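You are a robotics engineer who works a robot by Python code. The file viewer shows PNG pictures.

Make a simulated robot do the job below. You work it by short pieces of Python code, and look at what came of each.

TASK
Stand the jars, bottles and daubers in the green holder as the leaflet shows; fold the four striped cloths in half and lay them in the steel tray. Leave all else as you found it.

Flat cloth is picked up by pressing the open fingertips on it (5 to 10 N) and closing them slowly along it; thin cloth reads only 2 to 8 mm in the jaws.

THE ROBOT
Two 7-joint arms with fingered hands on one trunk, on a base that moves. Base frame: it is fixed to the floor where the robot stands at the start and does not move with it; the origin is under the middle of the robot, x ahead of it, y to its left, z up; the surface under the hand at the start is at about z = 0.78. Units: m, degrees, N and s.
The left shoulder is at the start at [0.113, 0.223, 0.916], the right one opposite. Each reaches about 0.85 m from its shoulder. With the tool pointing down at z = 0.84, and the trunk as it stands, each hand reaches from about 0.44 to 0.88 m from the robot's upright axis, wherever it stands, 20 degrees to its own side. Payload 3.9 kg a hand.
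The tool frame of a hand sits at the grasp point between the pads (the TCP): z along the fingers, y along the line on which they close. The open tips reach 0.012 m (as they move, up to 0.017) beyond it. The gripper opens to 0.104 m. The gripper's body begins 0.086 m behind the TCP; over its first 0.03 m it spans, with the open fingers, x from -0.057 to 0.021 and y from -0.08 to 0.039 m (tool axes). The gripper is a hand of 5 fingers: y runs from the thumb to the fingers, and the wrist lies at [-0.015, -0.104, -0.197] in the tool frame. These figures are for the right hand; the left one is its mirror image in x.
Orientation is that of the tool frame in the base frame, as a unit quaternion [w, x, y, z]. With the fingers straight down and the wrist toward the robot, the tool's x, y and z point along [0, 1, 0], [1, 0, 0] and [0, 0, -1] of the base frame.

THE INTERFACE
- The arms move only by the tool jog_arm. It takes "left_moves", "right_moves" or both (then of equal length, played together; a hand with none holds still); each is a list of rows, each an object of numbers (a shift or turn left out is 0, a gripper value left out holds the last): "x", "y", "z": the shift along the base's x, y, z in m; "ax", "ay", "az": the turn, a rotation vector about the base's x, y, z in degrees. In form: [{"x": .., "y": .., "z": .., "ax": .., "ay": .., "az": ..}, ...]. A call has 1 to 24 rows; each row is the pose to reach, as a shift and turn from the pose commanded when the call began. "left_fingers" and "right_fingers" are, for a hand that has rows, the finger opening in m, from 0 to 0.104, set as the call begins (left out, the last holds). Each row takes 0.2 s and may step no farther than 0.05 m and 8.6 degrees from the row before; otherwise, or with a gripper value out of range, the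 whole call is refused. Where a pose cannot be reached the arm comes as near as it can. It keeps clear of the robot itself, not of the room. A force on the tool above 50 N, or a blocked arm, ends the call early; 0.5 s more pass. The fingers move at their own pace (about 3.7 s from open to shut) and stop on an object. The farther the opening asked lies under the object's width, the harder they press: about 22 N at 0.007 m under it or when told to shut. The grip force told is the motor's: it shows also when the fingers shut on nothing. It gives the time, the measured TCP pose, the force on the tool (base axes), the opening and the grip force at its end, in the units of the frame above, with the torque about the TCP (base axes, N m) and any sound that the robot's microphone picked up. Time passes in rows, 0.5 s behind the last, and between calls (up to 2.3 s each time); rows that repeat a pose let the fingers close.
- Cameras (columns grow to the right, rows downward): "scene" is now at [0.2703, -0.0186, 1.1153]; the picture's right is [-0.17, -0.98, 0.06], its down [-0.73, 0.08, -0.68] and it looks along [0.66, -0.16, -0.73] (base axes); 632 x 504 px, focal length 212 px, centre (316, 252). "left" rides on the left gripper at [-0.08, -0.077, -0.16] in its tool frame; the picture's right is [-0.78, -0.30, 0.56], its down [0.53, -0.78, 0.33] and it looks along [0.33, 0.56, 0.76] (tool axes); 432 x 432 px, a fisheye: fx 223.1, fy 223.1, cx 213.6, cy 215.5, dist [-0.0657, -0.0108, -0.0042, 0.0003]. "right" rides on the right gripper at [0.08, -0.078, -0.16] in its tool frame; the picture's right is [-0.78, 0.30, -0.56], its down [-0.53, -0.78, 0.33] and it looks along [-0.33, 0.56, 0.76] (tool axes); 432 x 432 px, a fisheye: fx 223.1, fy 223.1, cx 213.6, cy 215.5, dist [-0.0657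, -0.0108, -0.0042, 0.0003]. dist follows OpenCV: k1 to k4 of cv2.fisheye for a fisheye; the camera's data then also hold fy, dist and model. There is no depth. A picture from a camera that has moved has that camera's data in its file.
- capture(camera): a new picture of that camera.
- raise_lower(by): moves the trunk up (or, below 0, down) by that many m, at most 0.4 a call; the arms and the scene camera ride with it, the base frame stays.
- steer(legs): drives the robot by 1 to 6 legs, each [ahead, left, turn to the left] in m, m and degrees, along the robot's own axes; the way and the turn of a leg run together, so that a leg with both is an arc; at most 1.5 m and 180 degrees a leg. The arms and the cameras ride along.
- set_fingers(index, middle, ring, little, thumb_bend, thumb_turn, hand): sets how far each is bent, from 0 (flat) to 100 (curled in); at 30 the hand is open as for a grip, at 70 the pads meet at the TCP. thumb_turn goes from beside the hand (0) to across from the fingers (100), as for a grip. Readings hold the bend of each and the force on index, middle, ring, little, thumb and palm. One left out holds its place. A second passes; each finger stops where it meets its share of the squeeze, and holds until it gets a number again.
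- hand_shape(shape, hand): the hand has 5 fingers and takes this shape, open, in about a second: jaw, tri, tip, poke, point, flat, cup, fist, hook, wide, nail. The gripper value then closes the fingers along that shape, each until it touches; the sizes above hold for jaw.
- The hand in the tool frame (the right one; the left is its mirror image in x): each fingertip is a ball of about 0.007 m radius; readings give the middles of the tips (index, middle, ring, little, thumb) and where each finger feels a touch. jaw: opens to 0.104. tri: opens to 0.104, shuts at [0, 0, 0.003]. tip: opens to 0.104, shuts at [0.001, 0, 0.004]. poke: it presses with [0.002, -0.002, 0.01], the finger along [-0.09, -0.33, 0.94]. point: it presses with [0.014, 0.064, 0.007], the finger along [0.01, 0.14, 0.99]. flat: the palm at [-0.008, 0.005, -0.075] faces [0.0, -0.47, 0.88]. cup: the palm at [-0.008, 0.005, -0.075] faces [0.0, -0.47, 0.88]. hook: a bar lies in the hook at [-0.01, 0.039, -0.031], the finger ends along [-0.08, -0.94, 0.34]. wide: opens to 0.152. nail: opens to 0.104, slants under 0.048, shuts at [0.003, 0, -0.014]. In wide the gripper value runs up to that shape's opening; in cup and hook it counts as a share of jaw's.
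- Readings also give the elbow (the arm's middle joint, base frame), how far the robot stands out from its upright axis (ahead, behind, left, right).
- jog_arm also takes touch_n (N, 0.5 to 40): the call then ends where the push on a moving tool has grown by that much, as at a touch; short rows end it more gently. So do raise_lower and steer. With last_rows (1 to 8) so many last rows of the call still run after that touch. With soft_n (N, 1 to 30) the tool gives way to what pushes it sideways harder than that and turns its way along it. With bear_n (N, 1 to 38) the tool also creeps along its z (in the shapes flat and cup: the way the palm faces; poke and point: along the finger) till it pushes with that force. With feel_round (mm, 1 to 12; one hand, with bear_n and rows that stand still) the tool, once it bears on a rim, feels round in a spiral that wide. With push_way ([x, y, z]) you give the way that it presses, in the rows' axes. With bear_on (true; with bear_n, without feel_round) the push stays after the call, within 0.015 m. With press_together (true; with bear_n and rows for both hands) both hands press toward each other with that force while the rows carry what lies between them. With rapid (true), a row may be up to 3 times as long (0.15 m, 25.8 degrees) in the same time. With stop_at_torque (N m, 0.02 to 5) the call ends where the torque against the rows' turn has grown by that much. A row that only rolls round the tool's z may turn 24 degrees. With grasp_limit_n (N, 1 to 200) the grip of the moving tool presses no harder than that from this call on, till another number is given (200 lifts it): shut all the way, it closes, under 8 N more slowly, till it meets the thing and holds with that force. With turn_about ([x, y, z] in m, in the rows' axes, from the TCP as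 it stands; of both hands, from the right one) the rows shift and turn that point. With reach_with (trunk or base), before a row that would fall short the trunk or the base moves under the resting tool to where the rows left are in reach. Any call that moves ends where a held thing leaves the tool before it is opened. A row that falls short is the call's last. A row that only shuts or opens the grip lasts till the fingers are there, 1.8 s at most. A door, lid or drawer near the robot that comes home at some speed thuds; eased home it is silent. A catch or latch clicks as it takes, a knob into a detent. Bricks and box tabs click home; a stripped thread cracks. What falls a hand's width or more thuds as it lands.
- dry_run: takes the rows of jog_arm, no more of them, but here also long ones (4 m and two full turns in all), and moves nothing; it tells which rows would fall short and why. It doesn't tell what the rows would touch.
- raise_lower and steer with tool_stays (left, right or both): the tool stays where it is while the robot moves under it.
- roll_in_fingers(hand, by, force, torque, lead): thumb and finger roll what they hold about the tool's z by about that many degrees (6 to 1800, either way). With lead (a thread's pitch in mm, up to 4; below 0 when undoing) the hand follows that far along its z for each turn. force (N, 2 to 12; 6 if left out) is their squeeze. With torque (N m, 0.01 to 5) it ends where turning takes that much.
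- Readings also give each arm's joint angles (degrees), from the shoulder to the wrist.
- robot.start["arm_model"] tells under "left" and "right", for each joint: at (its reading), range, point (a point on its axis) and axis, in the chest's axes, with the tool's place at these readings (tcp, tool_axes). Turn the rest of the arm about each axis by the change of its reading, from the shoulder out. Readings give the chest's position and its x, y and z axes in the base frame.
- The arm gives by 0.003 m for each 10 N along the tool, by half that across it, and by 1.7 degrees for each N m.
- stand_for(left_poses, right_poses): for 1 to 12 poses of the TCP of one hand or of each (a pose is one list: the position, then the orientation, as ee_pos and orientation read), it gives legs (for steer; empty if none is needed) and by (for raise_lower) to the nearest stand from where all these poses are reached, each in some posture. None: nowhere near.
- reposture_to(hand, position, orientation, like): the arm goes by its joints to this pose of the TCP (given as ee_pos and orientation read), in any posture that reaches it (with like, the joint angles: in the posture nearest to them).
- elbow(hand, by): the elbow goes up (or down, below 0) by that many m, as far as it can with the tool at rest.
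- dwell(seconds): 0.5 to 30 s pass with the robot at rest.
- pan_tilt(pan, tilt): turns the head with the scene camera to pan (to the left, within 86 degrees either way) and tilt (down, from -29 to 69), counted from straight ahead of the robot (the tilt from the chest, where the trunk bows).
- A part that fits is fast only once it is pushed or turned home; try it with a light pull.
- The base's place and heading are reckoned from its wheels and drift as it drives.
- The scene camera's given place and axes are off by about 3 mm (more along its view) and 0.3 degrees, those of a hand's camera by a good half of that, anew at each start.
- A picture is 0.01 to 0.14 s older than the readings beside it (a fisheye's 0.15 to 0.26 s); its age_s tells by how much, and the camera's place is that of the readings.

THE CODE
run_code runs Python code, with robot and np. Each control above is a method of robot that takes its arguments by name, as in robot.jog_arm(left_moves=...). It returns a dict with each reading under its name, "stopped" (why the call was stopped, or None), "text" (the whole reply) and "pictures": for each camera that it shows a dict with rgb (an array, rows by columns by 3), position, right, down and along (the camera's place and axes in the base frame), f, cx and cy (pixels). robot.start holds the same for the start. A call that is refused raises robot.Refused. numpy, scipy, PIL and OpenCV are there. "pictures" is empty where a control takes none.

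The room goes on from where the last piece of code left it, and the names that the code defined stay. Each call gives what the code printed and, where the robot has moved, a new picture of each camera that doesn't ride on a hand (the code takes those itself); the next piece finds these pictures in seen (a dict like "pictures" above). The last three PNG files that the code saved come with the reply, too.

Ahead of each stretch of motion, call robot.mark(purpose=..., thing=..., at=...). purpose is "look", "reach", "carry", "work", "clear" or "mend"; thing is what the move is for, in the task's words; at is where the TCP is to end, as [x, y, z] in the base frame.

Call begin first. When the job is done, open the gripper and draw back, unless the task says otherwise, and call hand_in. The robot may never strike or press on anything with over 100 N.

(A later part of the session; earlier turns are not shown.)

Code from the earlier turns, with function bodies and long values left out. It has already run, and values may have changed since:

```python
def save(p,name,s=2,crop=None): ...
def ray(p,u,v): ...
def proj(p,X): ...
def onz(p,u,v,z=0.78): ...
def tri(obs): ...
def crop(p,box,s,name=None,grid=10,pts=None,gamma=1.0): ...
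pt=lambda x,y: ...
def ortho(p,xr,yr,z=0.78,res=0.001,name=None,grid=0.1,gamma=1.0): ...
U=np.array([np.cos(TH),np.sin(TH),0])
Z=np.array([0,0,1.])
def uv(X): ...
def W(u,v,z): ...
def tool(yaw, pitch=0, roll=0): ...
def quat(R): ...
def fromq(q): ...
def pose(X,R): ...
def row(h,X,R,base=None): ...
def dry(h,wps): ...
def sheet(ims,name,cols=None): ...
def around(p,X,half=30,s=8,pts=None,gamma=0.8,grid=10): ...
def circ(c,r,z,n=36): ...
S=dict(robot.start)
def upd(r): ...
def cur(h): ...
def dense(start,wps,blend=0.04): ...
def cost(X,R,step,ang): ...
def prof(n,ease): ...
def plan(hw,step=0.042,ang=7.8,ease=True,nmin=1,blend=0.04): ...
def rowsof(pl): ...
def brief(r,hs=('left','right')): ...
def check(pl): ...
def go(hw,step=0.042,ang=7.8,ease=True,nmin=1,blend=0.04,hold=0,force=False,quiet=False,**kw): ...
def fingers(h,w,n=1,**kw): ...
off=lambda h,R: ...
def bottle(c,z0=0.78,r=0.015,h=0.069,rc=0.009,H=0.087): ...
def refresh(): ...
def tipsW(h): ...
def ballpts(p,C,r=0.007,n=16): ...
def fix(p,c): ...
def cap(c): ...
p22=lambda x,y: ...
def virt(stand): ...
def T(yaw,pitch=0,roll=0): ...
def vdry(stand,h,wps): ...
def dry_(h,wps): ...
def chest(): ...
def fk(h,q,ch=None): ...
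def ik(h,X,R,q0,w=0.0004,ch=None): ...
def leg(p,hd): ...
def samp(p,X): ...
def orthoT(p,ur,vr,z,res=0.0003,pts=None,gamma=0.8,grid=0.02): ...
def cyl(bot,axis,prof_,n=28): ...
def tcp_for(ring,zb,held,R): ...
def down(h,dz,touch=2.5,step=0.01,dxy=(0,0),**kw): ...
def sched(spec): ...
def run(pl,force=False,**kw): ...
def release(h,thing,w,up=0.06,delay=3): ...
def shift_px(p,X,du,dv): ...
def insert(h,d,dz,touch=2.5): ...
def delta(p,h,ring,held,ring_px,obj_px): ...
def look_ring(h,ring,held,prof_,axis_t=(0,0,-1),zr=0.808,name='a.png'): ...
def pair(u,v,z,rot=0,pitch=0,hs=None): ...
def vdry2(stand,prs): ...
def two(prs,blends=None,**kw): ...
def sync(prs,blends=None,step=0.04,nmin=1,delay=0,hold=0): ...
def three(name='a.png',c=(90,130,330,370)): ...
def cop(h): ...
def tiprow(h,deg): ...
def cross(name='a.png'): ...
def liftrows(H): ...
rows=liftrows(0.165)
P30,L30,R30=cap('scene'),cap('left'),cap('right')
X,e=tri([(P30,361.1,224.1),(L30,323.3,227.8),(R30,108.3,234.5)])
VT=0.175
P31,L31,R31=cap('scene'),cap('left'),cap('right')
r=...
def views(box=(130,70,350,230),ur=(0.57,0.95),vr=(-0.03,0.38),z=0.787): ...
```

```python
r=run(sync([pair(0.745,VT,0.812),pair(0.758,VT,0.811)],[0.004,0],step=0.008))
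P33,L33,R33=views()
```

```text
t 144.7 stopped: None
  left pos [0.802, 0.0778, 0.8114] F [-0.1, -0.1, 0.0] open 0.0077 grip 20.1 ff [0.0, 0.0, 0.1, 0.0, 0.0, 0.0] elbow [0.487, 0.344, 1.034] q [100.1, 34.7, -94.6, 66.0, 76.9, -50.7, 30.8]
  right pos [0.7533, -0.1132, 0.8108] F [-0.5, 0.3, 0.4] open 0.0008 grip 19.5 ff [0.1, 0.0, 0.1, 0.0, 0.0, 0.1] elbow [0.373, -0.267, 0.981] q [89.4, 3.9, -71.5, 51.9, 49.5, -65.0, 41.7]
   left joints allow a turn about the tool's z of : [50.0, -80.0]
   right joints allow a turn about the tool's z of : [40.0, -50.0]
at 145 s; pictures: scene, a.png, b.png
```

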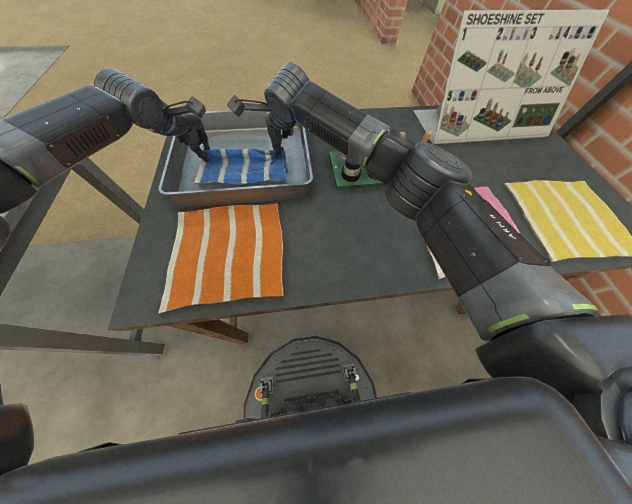

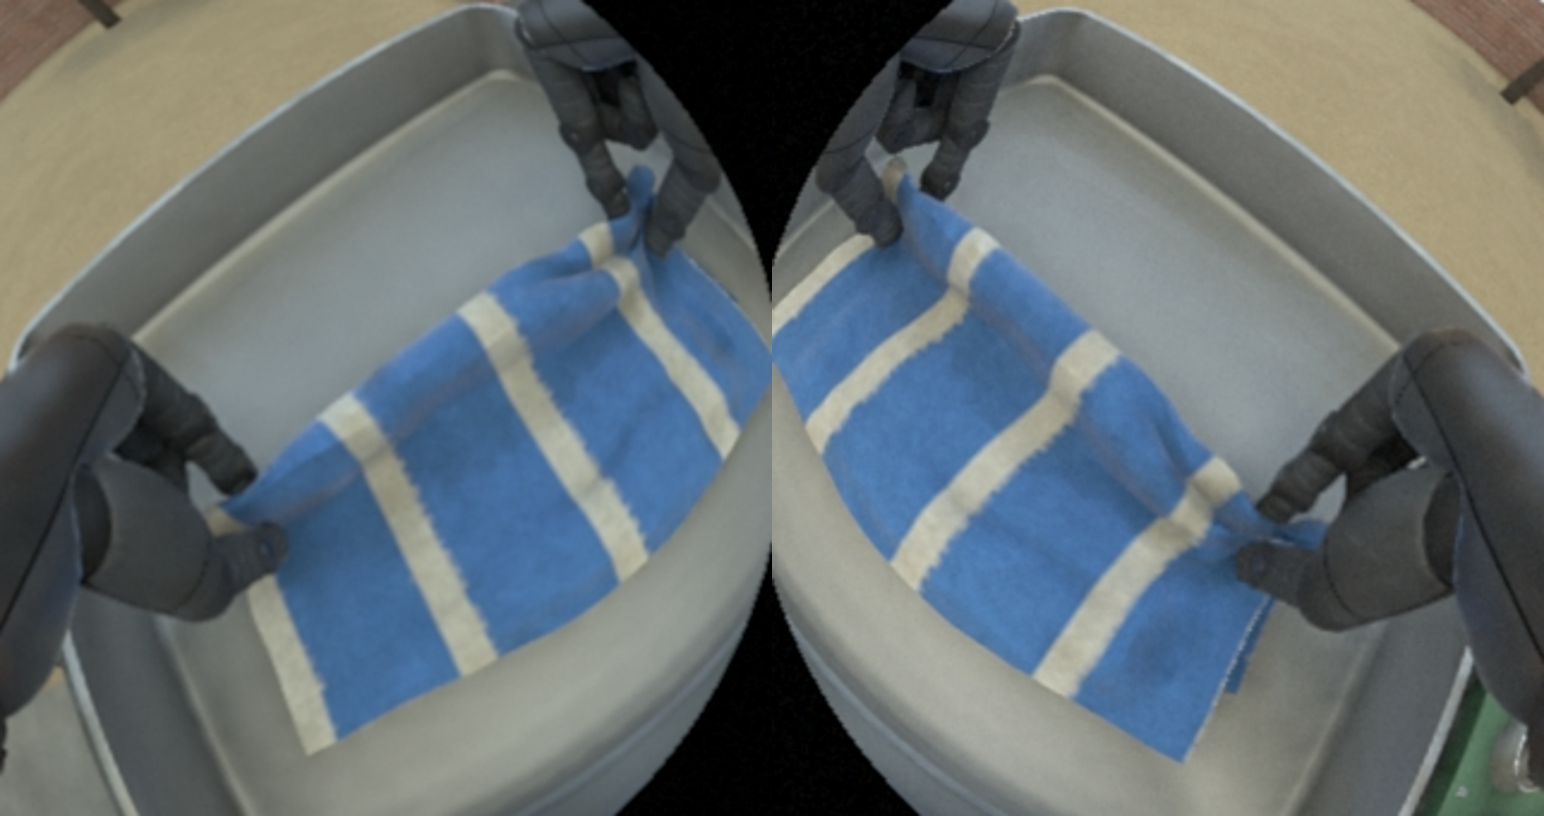

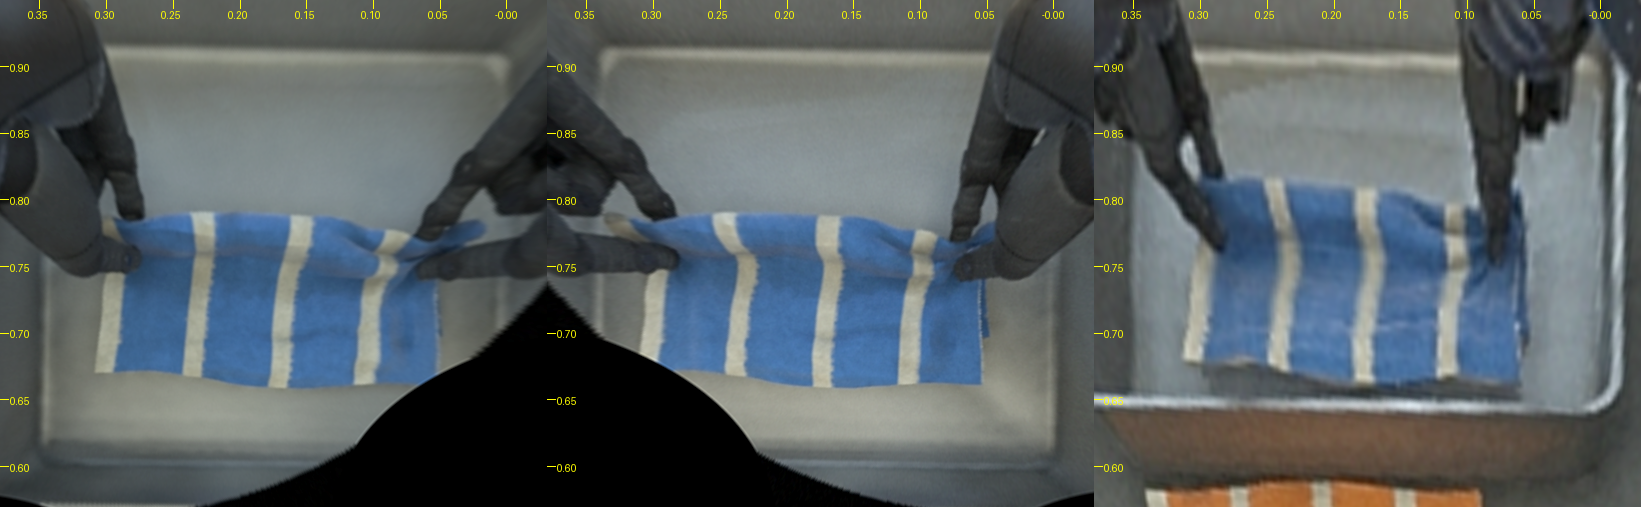

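```python
sheet([crop(R33,(160,240,240,365),9,gamma=0.7),crop(P33,(255,135,305,195),18,gamma=0.7)],'a.png')
sheet([crop(P33,(185,135,245,195),14,gamma=0.7),crop(P31,(255,135,305,195),14,gamma=0.7)],'b.png')
print(tri([(L33,*(np.array([310,755])/2.4+[110,40]-.5)),(P33,194.5,182)])[0])
```

```text
[0.725  0.1293 0.7972]
at 145 s; pictures: a.png, b.png
```

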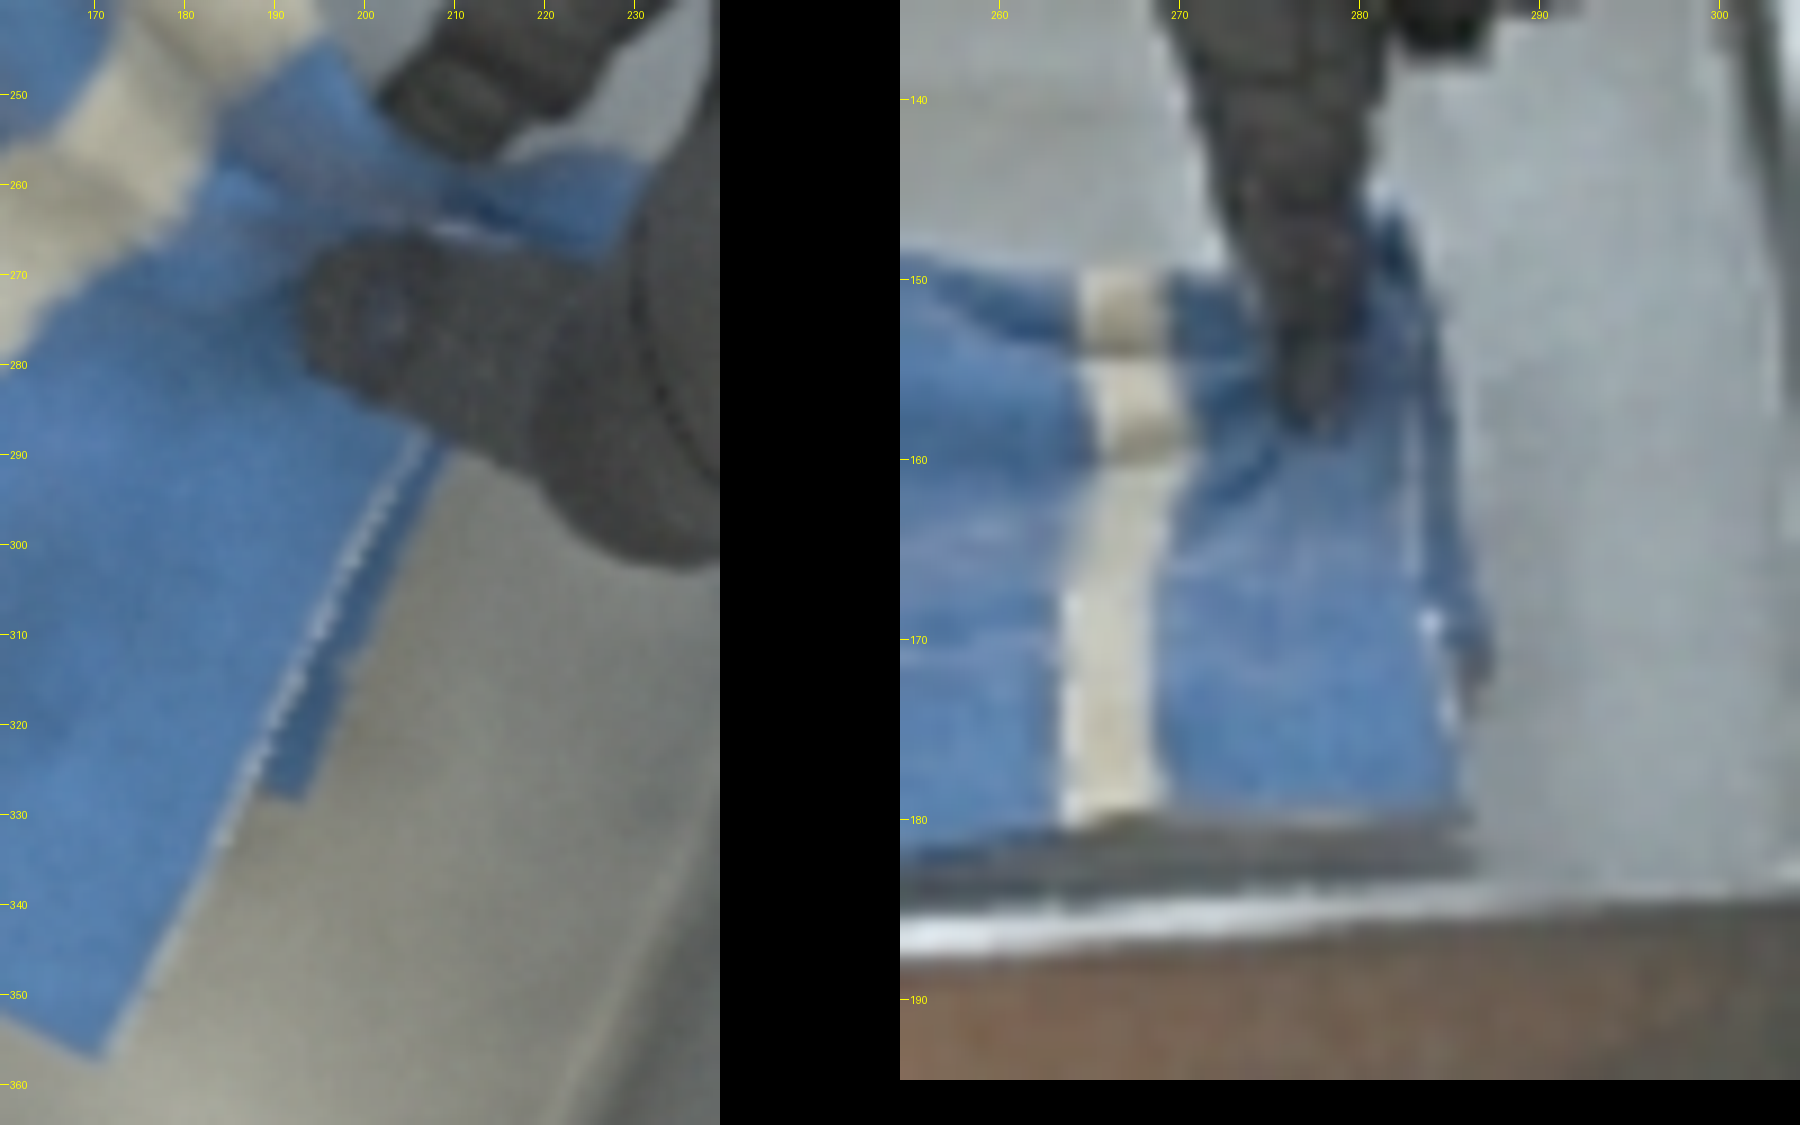

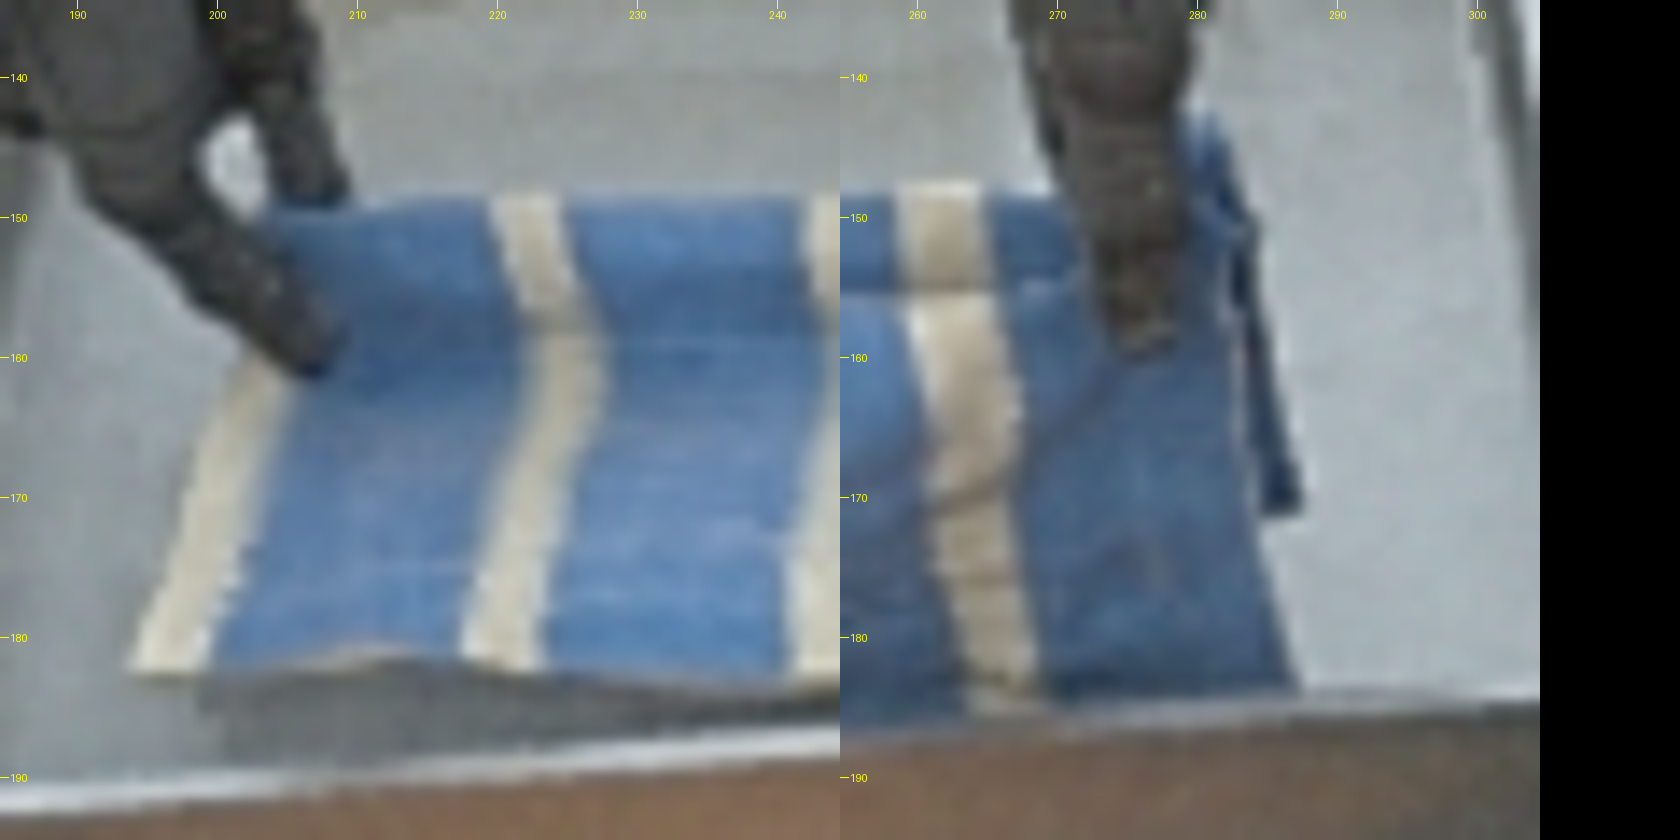

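```python
robot.mark(purpose="clear",thing="blue striped cloth",at=list(S['right_ee_pos']))
r=upd(robot.jog_arm(left_moves=[{}],right_moves=[{}],left_fingers=0.04,right_fingers=0.04));brief(r)
P34,L34,R34=views()
```

```text
t 146.7 stopped: None
  left pos [0.802, 0.0777, 0.8112] F [-0.2, 0.0, -0.1] open 0.042 grip 0.1 ff [0.1, 0.0, 0.0, 0.0, 0.0, 0.0] elbow [0.487, 0.344, 1.034] q [100.1, 34.7, -94.6, 66.0, 76.8, -50.7, 30.8]
  right pos [0.7523, -0.1138, 0.8108] F [-0.2, 0.3, 0.1] open 0.0398 grip 0.1 ff [0.0, 0.0, 0.0, 0.1, 0.0, 0.0] elbow [0.3719, -0.268, 0.98] q [89.3, 4.2, -71.5, 52.5, 49.4, -65.1, 41.8]
   left_mean force : [-0.1, 0.0, -0.04]
   right_mean force : [-0.37, 0.26, 0.2]
   left joints allow a turn about the tool's z of : [50.0, -80.0]
   right joints allow a turn about the tool's z of : [40.0, -50.0]
at 147 s; pictures: scene, a.png, b.png
```

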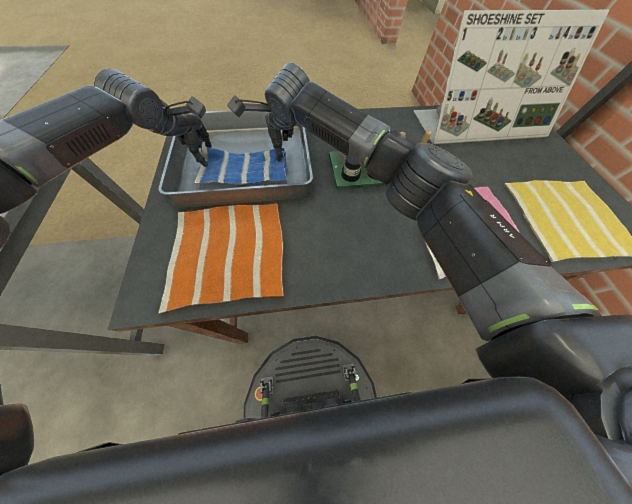

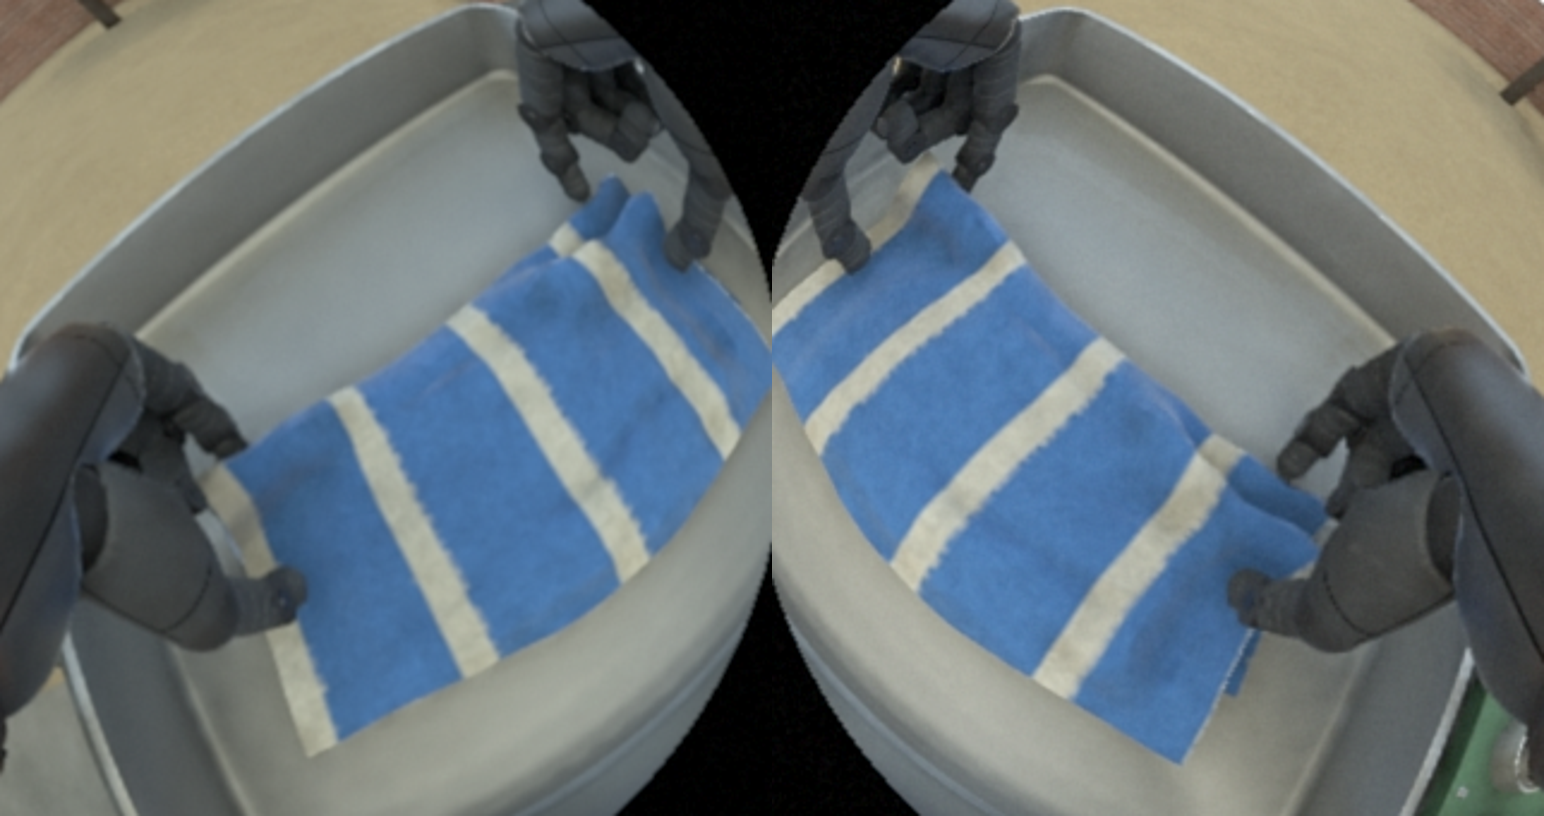

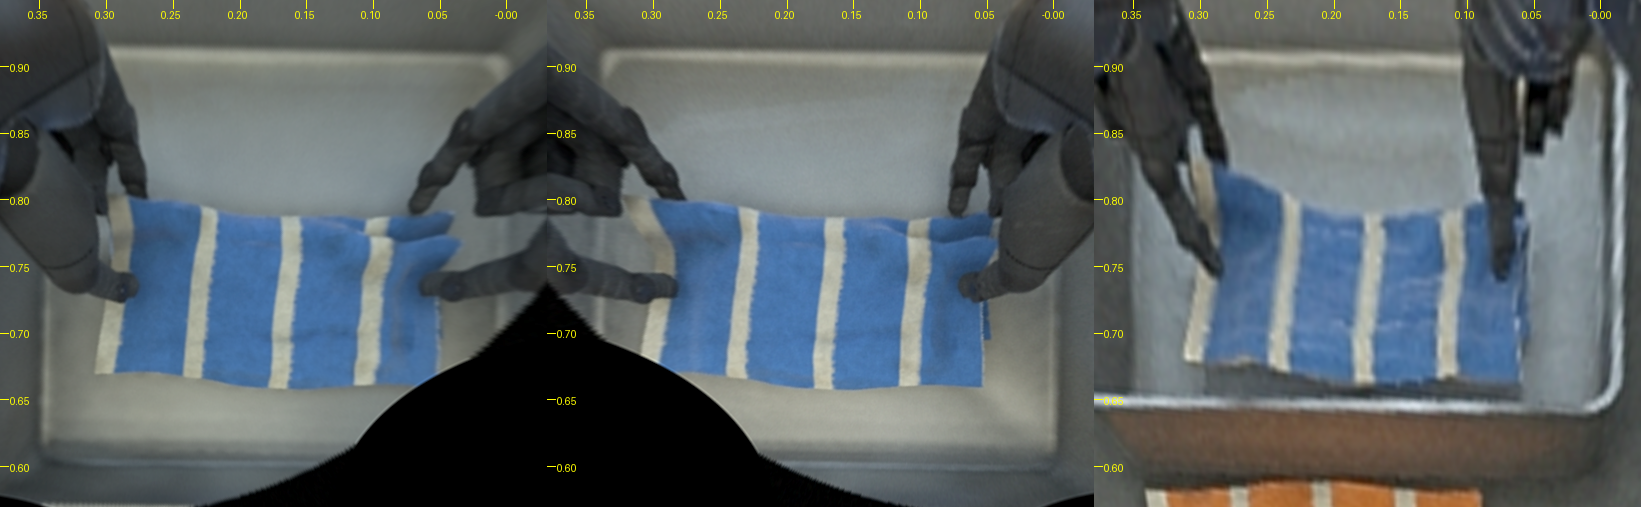

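```python
XL,RL=cur('left');XR,RR_=cur('right')
robot.mark(purpose="work",thing="blue striped cloth",at=(XR+0.037*U).tolist())
pl=sched({'left':dict(wps=[(XL+0.018*U+0.002*Z,RL),(XL+0.02*U+0.05*Z,RL)],step=0.014,blend=0.006),
          'right':dict(wps=[(XR+0.037*U-0.001*Z,RR_),(XR+0.033*U+0.05*Z,RR_)],step=0.014,blend=0.003)})
r=run(pl)
P35,L35,R35=views()
```

```text
t 148.7 stopped: None
  left pos [0.8218, 0.0731, 0.8612] F [0.0, 0.0, -0.1] open 0.042 grip 0.0 ff [0.1, 0.0, 0.1, 0.0, 0.1, 0.1] elbow [0.492, 0.323, 1.057] q [104.4, 30.9, -93.5, 58.1, 82.6, -54.7, 24.3]
  right pos [0.7853, -0.1218, 0.8611] F [-0.5, 0.4, 0.1] open 0.0398 grip 0.0 ff [0.1, 0.0, 0.0, 0.0, 0.0, 0.0] elbow [0.3849, -0.23, 1.039] q [100.0, -2.7, -81.1, 33.6, 66.5, -60.0, 32.6]
   left joints allow a turn about the tool's z of : [40.0, -70.0]
   right joints allow a turn about the tool's z of : [20.0, -30.0]
at 149 s; pictures: scene, a.png, b.png
```

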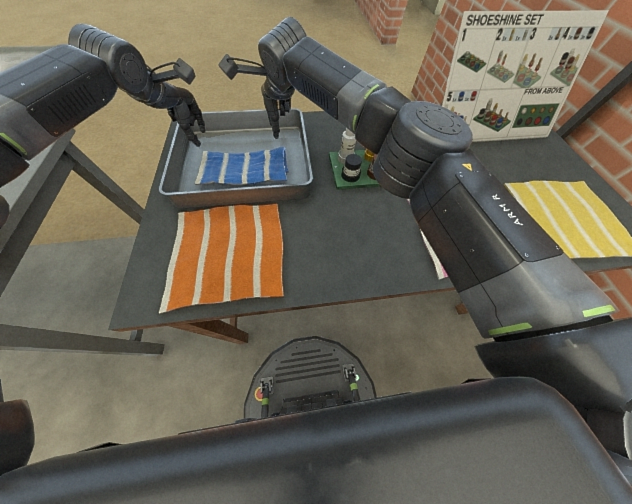

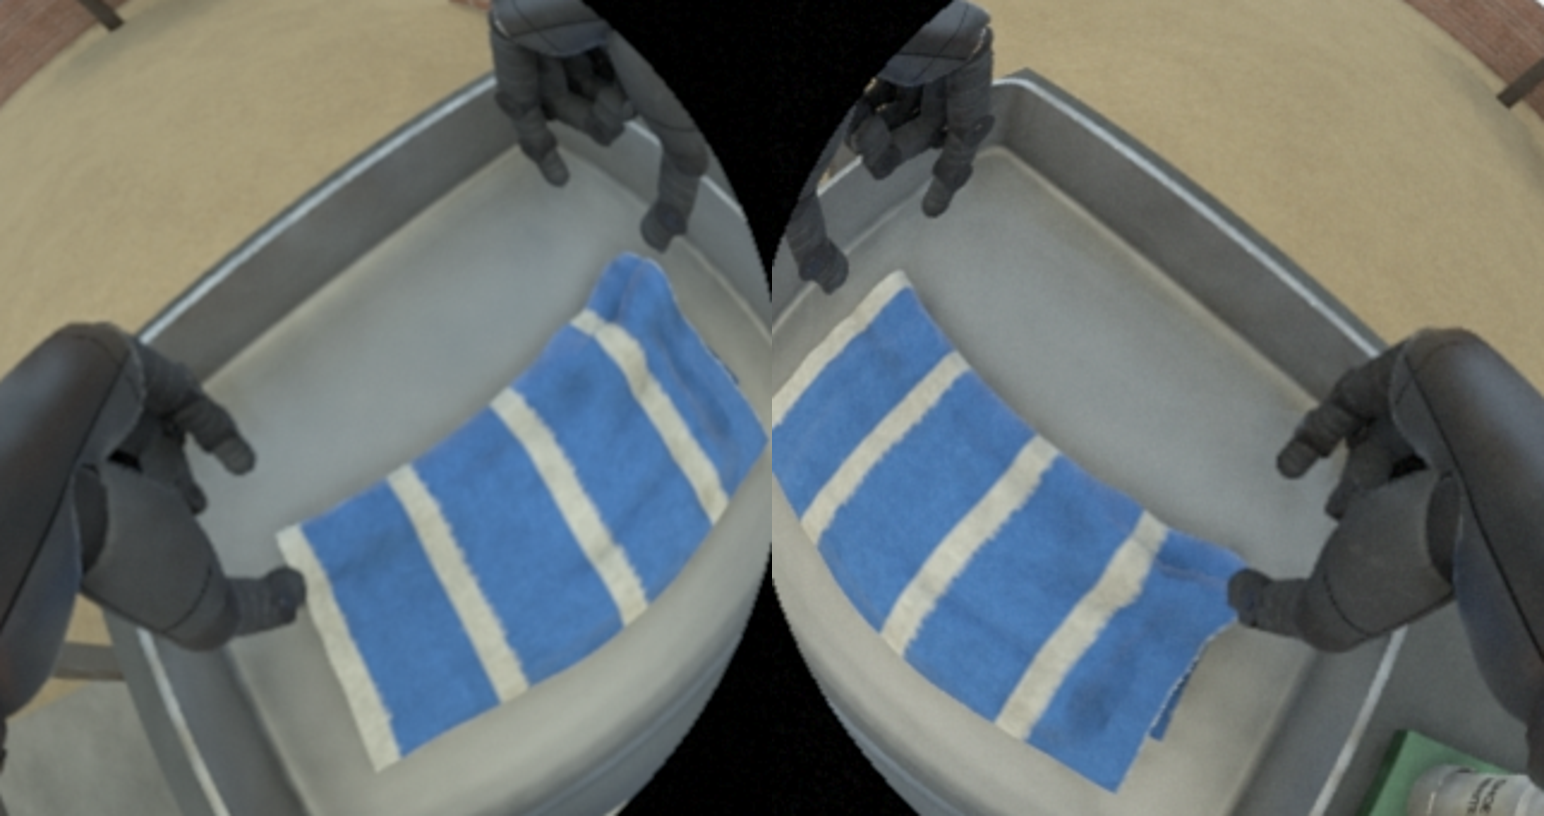

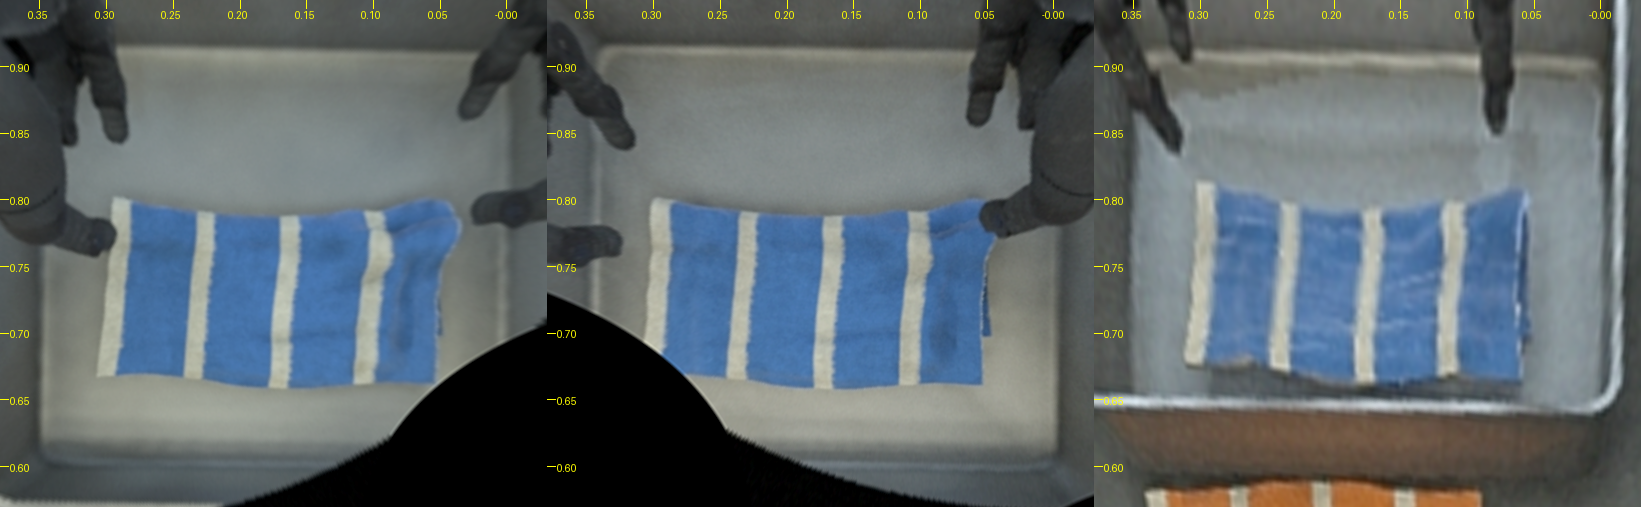

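```python
Rc=T(8,-4,-4);A=W(0.664,0.074,0.804)
gO=pair(0.452,0.215,0.90,0,-0.3)
robot.mark(purpose="work",thing="blue striped cloth",at=(A+0.021*U).tolist())
pl=sched({'right':dict(wps=[(A+[0,0,0.045]+0.01*U,Rc),(A,Rc)],step=0.022,blend=0.025),'left':dict(wps=[(W(0.70,0.30,0.90),gO['left'][1]),(W(0.56,0.315,0.89),gO['left'][1])],step=0.035)})
r=run(pl,right_fingers=0.004,left_fingers=0.06)
rows=[{}]*4+[dict(x=float(U[0]*d),y=float(U[1]*d)) for d in(0.004,0.009,0.014,0.018,0.021)]
r=upd(robot.jog_arm(right_moves=rows,bear_n=2));brief(r,['right'])
R36=cap('right');P36=cap('scene')
sheet([crop(R36,(40,100,300,380),2.8,grid=0,gamma=0.75),orthoT(R36,(0.58,0.86),(-0.02,0.33),0.787,0.00042,grid=0.02,gamma=0.8)],'a.png')
```

```text
t 150.8 stopped: None
  right pos [0.661, -0.0923, 0.8033] F [-0.4, 0.2, 0.0] open 0.0027 grip 0.0 ff [0.0, 0.0, 0.0, 0.0, 0.0, 0.0] elbow [0.363, -0.307, 1.017] q [96.4, 11.4, -89.3, 77.0, 55.8, -74.9, 60.9]
  left pos [0.6207, 0.167, 0.8898] F [0.0, 0.1, -0.1] open 0.058 grip 0.0 ff [0.0, 0.0, 0.0, 0.0, 0.0, 0.0] elbow [0.386, 0.497, 1.067] q [112.1, 66.8, -94.5, 117.1, 73.0, -64.2, 48.6]
   left joints allow a turn about the tool's z of : [190.0, -140.0]
   right joints allow a turn about the tool's z of : [80.0, -90.0]
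t 153.0 stopped: None
  right pos [0.6803, -0.0979, 0.7978] F [-0.8, 0.7, 2.0] open 0.0027 grip 0.1 ff [0.0, 0.0, 0.1, 0.1, 0.1, 0.0] elbow [0.367, -0.297, 1.012] q [95.7, 9.5, -88.8, 70.8, 56.0, -72.6, 57.1]
   right joints allow a turn about the tool's z of : [70.0, -80.0]
at 153 s; pictures: scene, a.png
```

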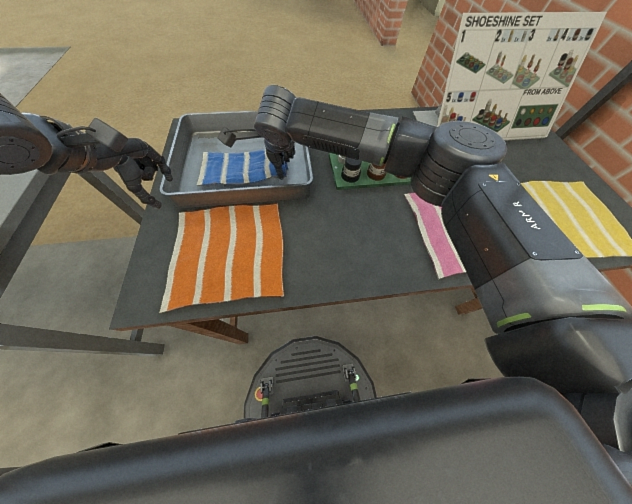

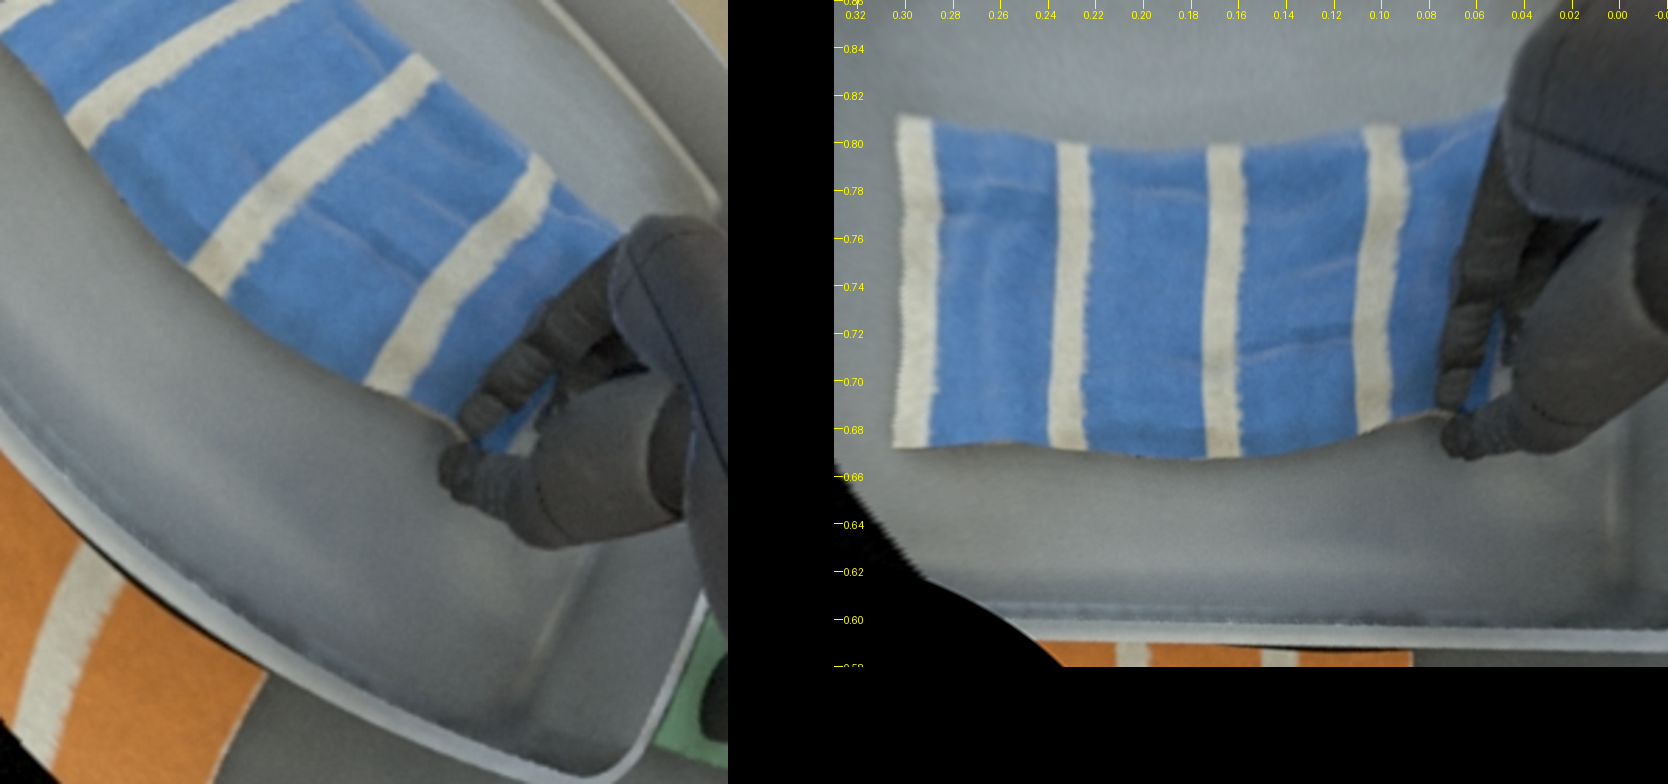

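```python
cO=(0.453,0.213,0.3)
XR,RR_=cur('right')
g=pair(cO[0],cO[1],0.798,cO[2],-0.3);gu=pair(cO[0],cO[1],0.875,cO[2],-0.3)
robot.mark(purpose="reach",thing="orange striped cloth",at=(g['right'][0]-[0,0,0.005]).tolist())
r=run(sched({'right':dict(wps=[(XR+[0,0,0.012],RR_,0.004),(XR+[0,0,0.085],RR_,0.03),(W(0.60,0.095,0.885),g['right'][1])],step=0.036)}))
R37=cap('right');P37=cap('scene')
sheet([orthoT(R37,(0.58,0.86),(-0.02,0.35),0.79,0.00048,grid=0.02,gamma=0.8),orthoT(P37,(0.58,0.86),(-0.02,0.35),0.79,0.00048,grid=0.02,gamma=0.8)],'b.png')
def press(n=7):
    r=upd(robot.jog_arm(left_moves=[{}]*5,right_moves=[{}]*5,bear_n=n));brief(r)
    for h in('left','right'): print(h,cop(h),S[h+'_opening'])
r=run(sched({h:dict(wps=[(gu[h][0],gu[h][1],0.04),g[h]],step=0.028,delay=0 if h=='right' else 1) for h in('left','right')}),left_fingers=0.064,right_fingers=0.064)
press()
P38,L38,R38=cap('scene'),cap('left'),cap('right')
sheet([orthoT(p,(0.29,0.66),(0.02,0.42),0.782,0.0006,grid=0.05,gamma=0.9,pts=np.vstack([tipsW('left')[[0,4]],tipsW('right')[[0,4]]])-[0,0,0.007]) for p in(L38,R38)],'a.png',2)
```

```text
t 154.6 stopped: None
  right pos [0.6048, -0.0553, 0.8841] F [0.1, 0.4, 0.4] open 0.0037 grip 0.1 ff [0.1, 0.0, 0.0, 0.0, 0.0, 0.0] elbow [0.35, -0.336, 1.041] q [100.4, 17.0, -82.3, 96.3, 57.0, -81.8, 72.2]
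   right joints allow a turn about the tool's z of : [110.0, -140.0]
t 156.9 stopped: None
  left pos [0.5146, 0.1907, 0.7981] F [0.1, 0.1, 0.1] open 0.0615 grip 0.1 ff [0.0, 0.0, 0.1, 0.0, 0.0, 0.0] elbow [0.328, 0.539, 1.034] q [99.6, 79.9, -99.5, 139.0, 51.9, -59.7, 63.1]
  right pos [0.468, -0.0021, 0.7983] F [-0.4, -0.3, 0.3] open 0.0638 grip 0.0 ff [0.0, 0.0, 0.0, 0.0, 0.0, 0.1] elbow [0.354, -0.324, 0.999] q [93.7, 14.7, -92.4, 121.6, 45.4, -91.7, 99.2]
   left joints allow a turn about the tool's z of : [230.0, -100.0]
   right joints allow a turn about the tool's z of : [80.0, -250.0]
t 158.4 stopped: None
  left pos [0.5146, 0.1902, 0.7936] F [1.0, 0.9, 8.9] open 0.0673 grip 2.8 ff [0.0, 0.0, 0.0, 0.0, 0.1, 0.0] elbow [0.328, 0.539, 1.0321] q [98.6, 79.7, -99.8, 138.7, 50.3, -59.0, 63.7]
  right pos [0.4677, -0.0018, 0.7931] F [-1.3, -0.3, 6.2] open 0.0635 grip 0.1 ff [0.1, 0.0, 0.1, 0.0, 0.0, 0.1] elbow [0.354, -0.324, 0.995] q [93.0, 14.6, -93.0, 121.3, 44.3, -91.4, 99.3]
   left_mean force : [0.43, 0.53, 4.57]
   right_mean force : [-0.59, -0.41, 4.19]
   left joints allow a turn about the tool's z of : [230.0, -100.0]
   right joints allow a turn about the tool's z of : [80.0, -250.0]
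left (array([ 0.6,  0.6, -9. ]), array([-0.   , -0.014])) 0.0673
right (array([-0. , -1.3, -6.2]), array([-0.008,  0.019])) 0.0635
at 158 s; pictures: scene, b.png, a.png
```

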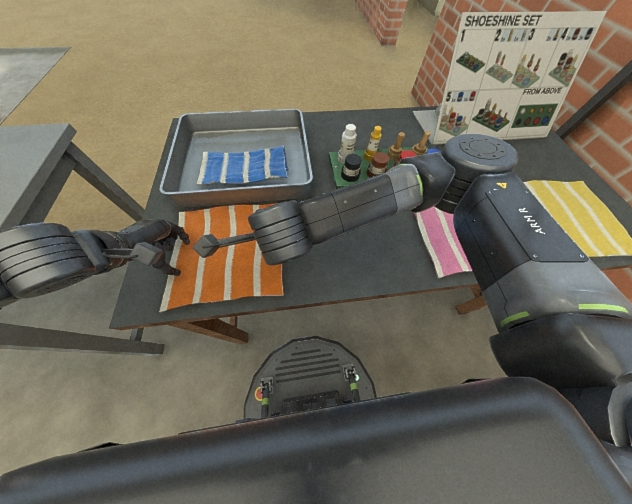

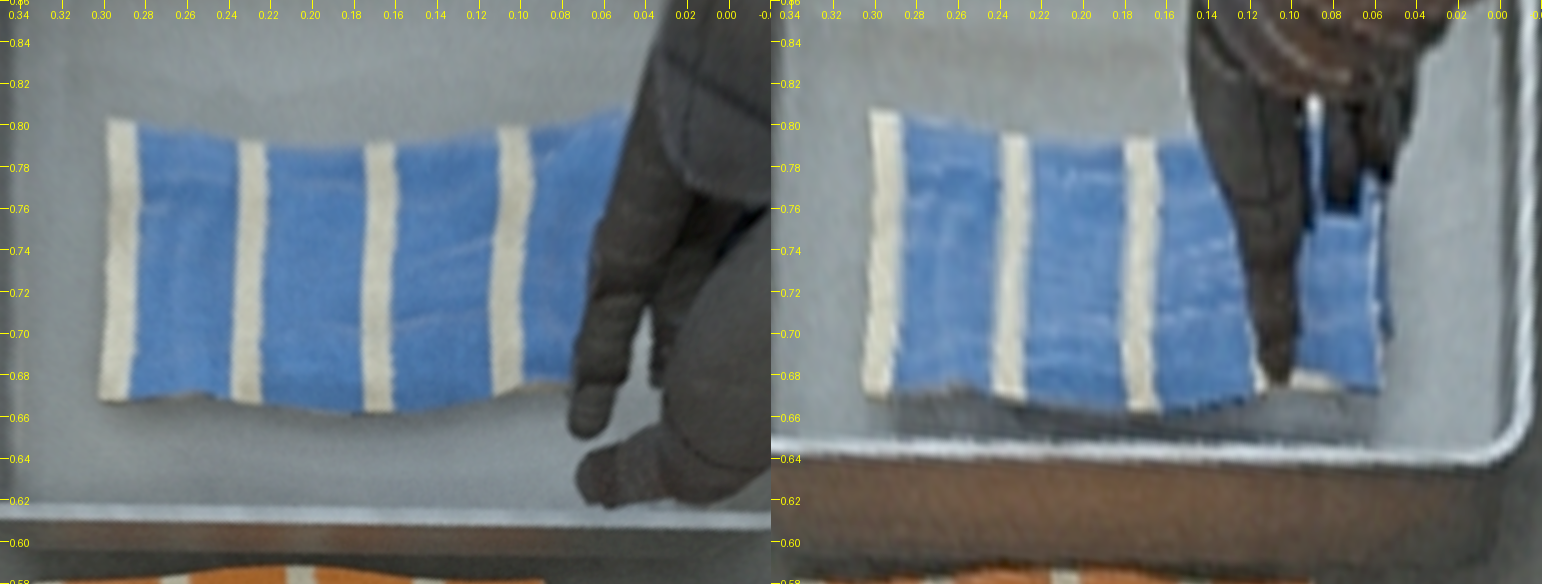

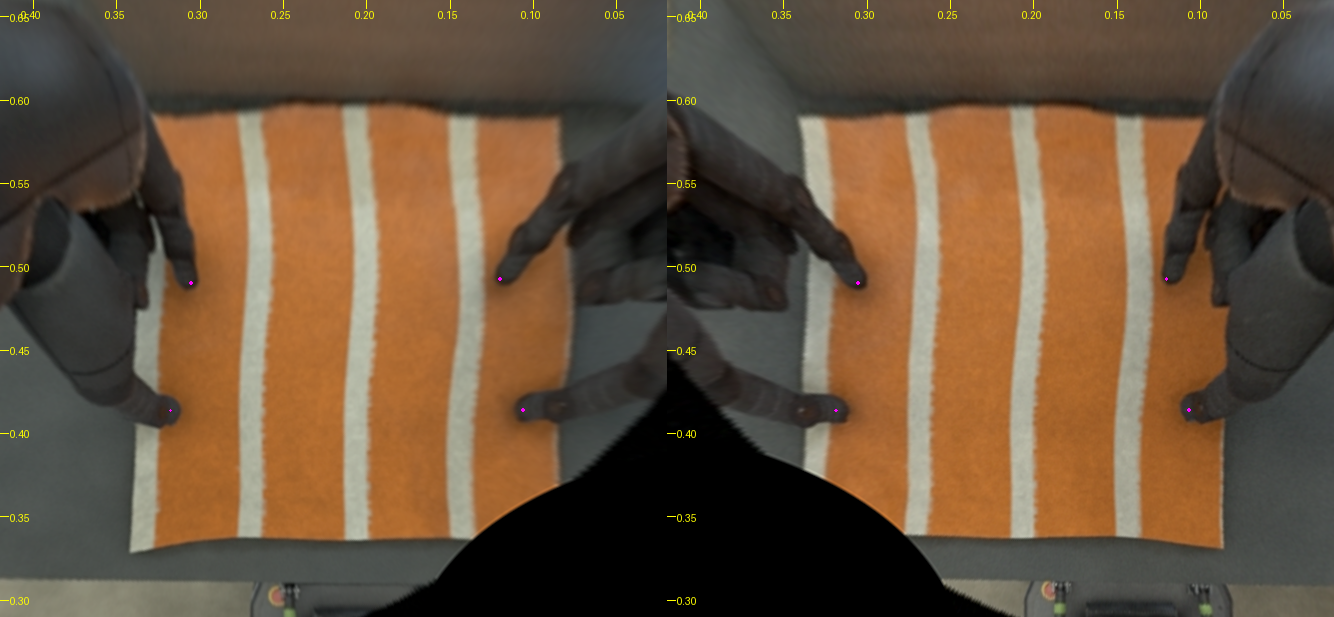

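```python
def pinch(thing):
    robot.mark(purpose="work",thing=thing,at=list(S['right_ee_pos']))
    a={h:float(np.clip(cop(h)[1][1]/0.03,-1.2,1.2)) for h in('left','right')}
    r=upd(robot.jog_arm(left_moves=[tiprow('left',a['left'])]*13,right_moves=[tiprow('right',a['right'])]*13,bear_n=7,left_fingers=0.0,right_fingers=0.0,grasp_limit_n=20));brief(r)
    for h in('left','right'): print(h,cop(h),S[h+'_fingertips'][0],S[h+'_fingertips'][4])
pinch("orange striped cloth")
P39,L39,R39=cross()
sheet([orthoT(p,(0.29,0.66),(0.02,0.42),0.782,0.0006,grid=0.05,gamma=0.9) for p in(L39,R39)],'b.png',2)
```

```text
t 161.5 stopped: None
  left pos [0.5141, 0.1888, 0.7929] F [0.4, -1.7, 7.1] open 0.0127 grip 20.3 ff [0.0, 0.0, 0.1, 0.0, 0.0, 0.0] elbow [0.33, 0.538, 1.032] q [98.4, 79.4, -99.6, 138.6, 50.6, -59.2, 63.8]
  right pos [0.4676, -0.0015, 0.7928] F [-1.9, 0.6, 8.3] open 0.01 grip 20.7 ff [0.0, 0.0, 0.0, 0.1, 0.1, 0.0] elbow [0.354, -0.323, 0.994] q [92.8, 14.5, -93.1, 121.5, 43.6, -91.7, 99.8]
   left_mean force : [-0.04, -0.36, 6.47]
   right_mean force : [-1.41, 0.13, 6.86]
   left joints allow a turn about the tool's z of : [230.0, -100.0]
   right joints allow a turn about the tool's z of : [80.0, -250.0]
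left (array([-1.9,  1. , -7. ]), array([0.002, 0.005])) [-0.0009, 0.0099, 0.003] [-0.0017, -0.009, 0.0014]
right (array([ 1. , -1.9, -8.3]), array([-0.005,  0.003])) [0.0024, 0.0064, 0.0017] [0.0019, -0.0115, 0.0024]
at 162 s; pictures: scene, a.png, b.png
```

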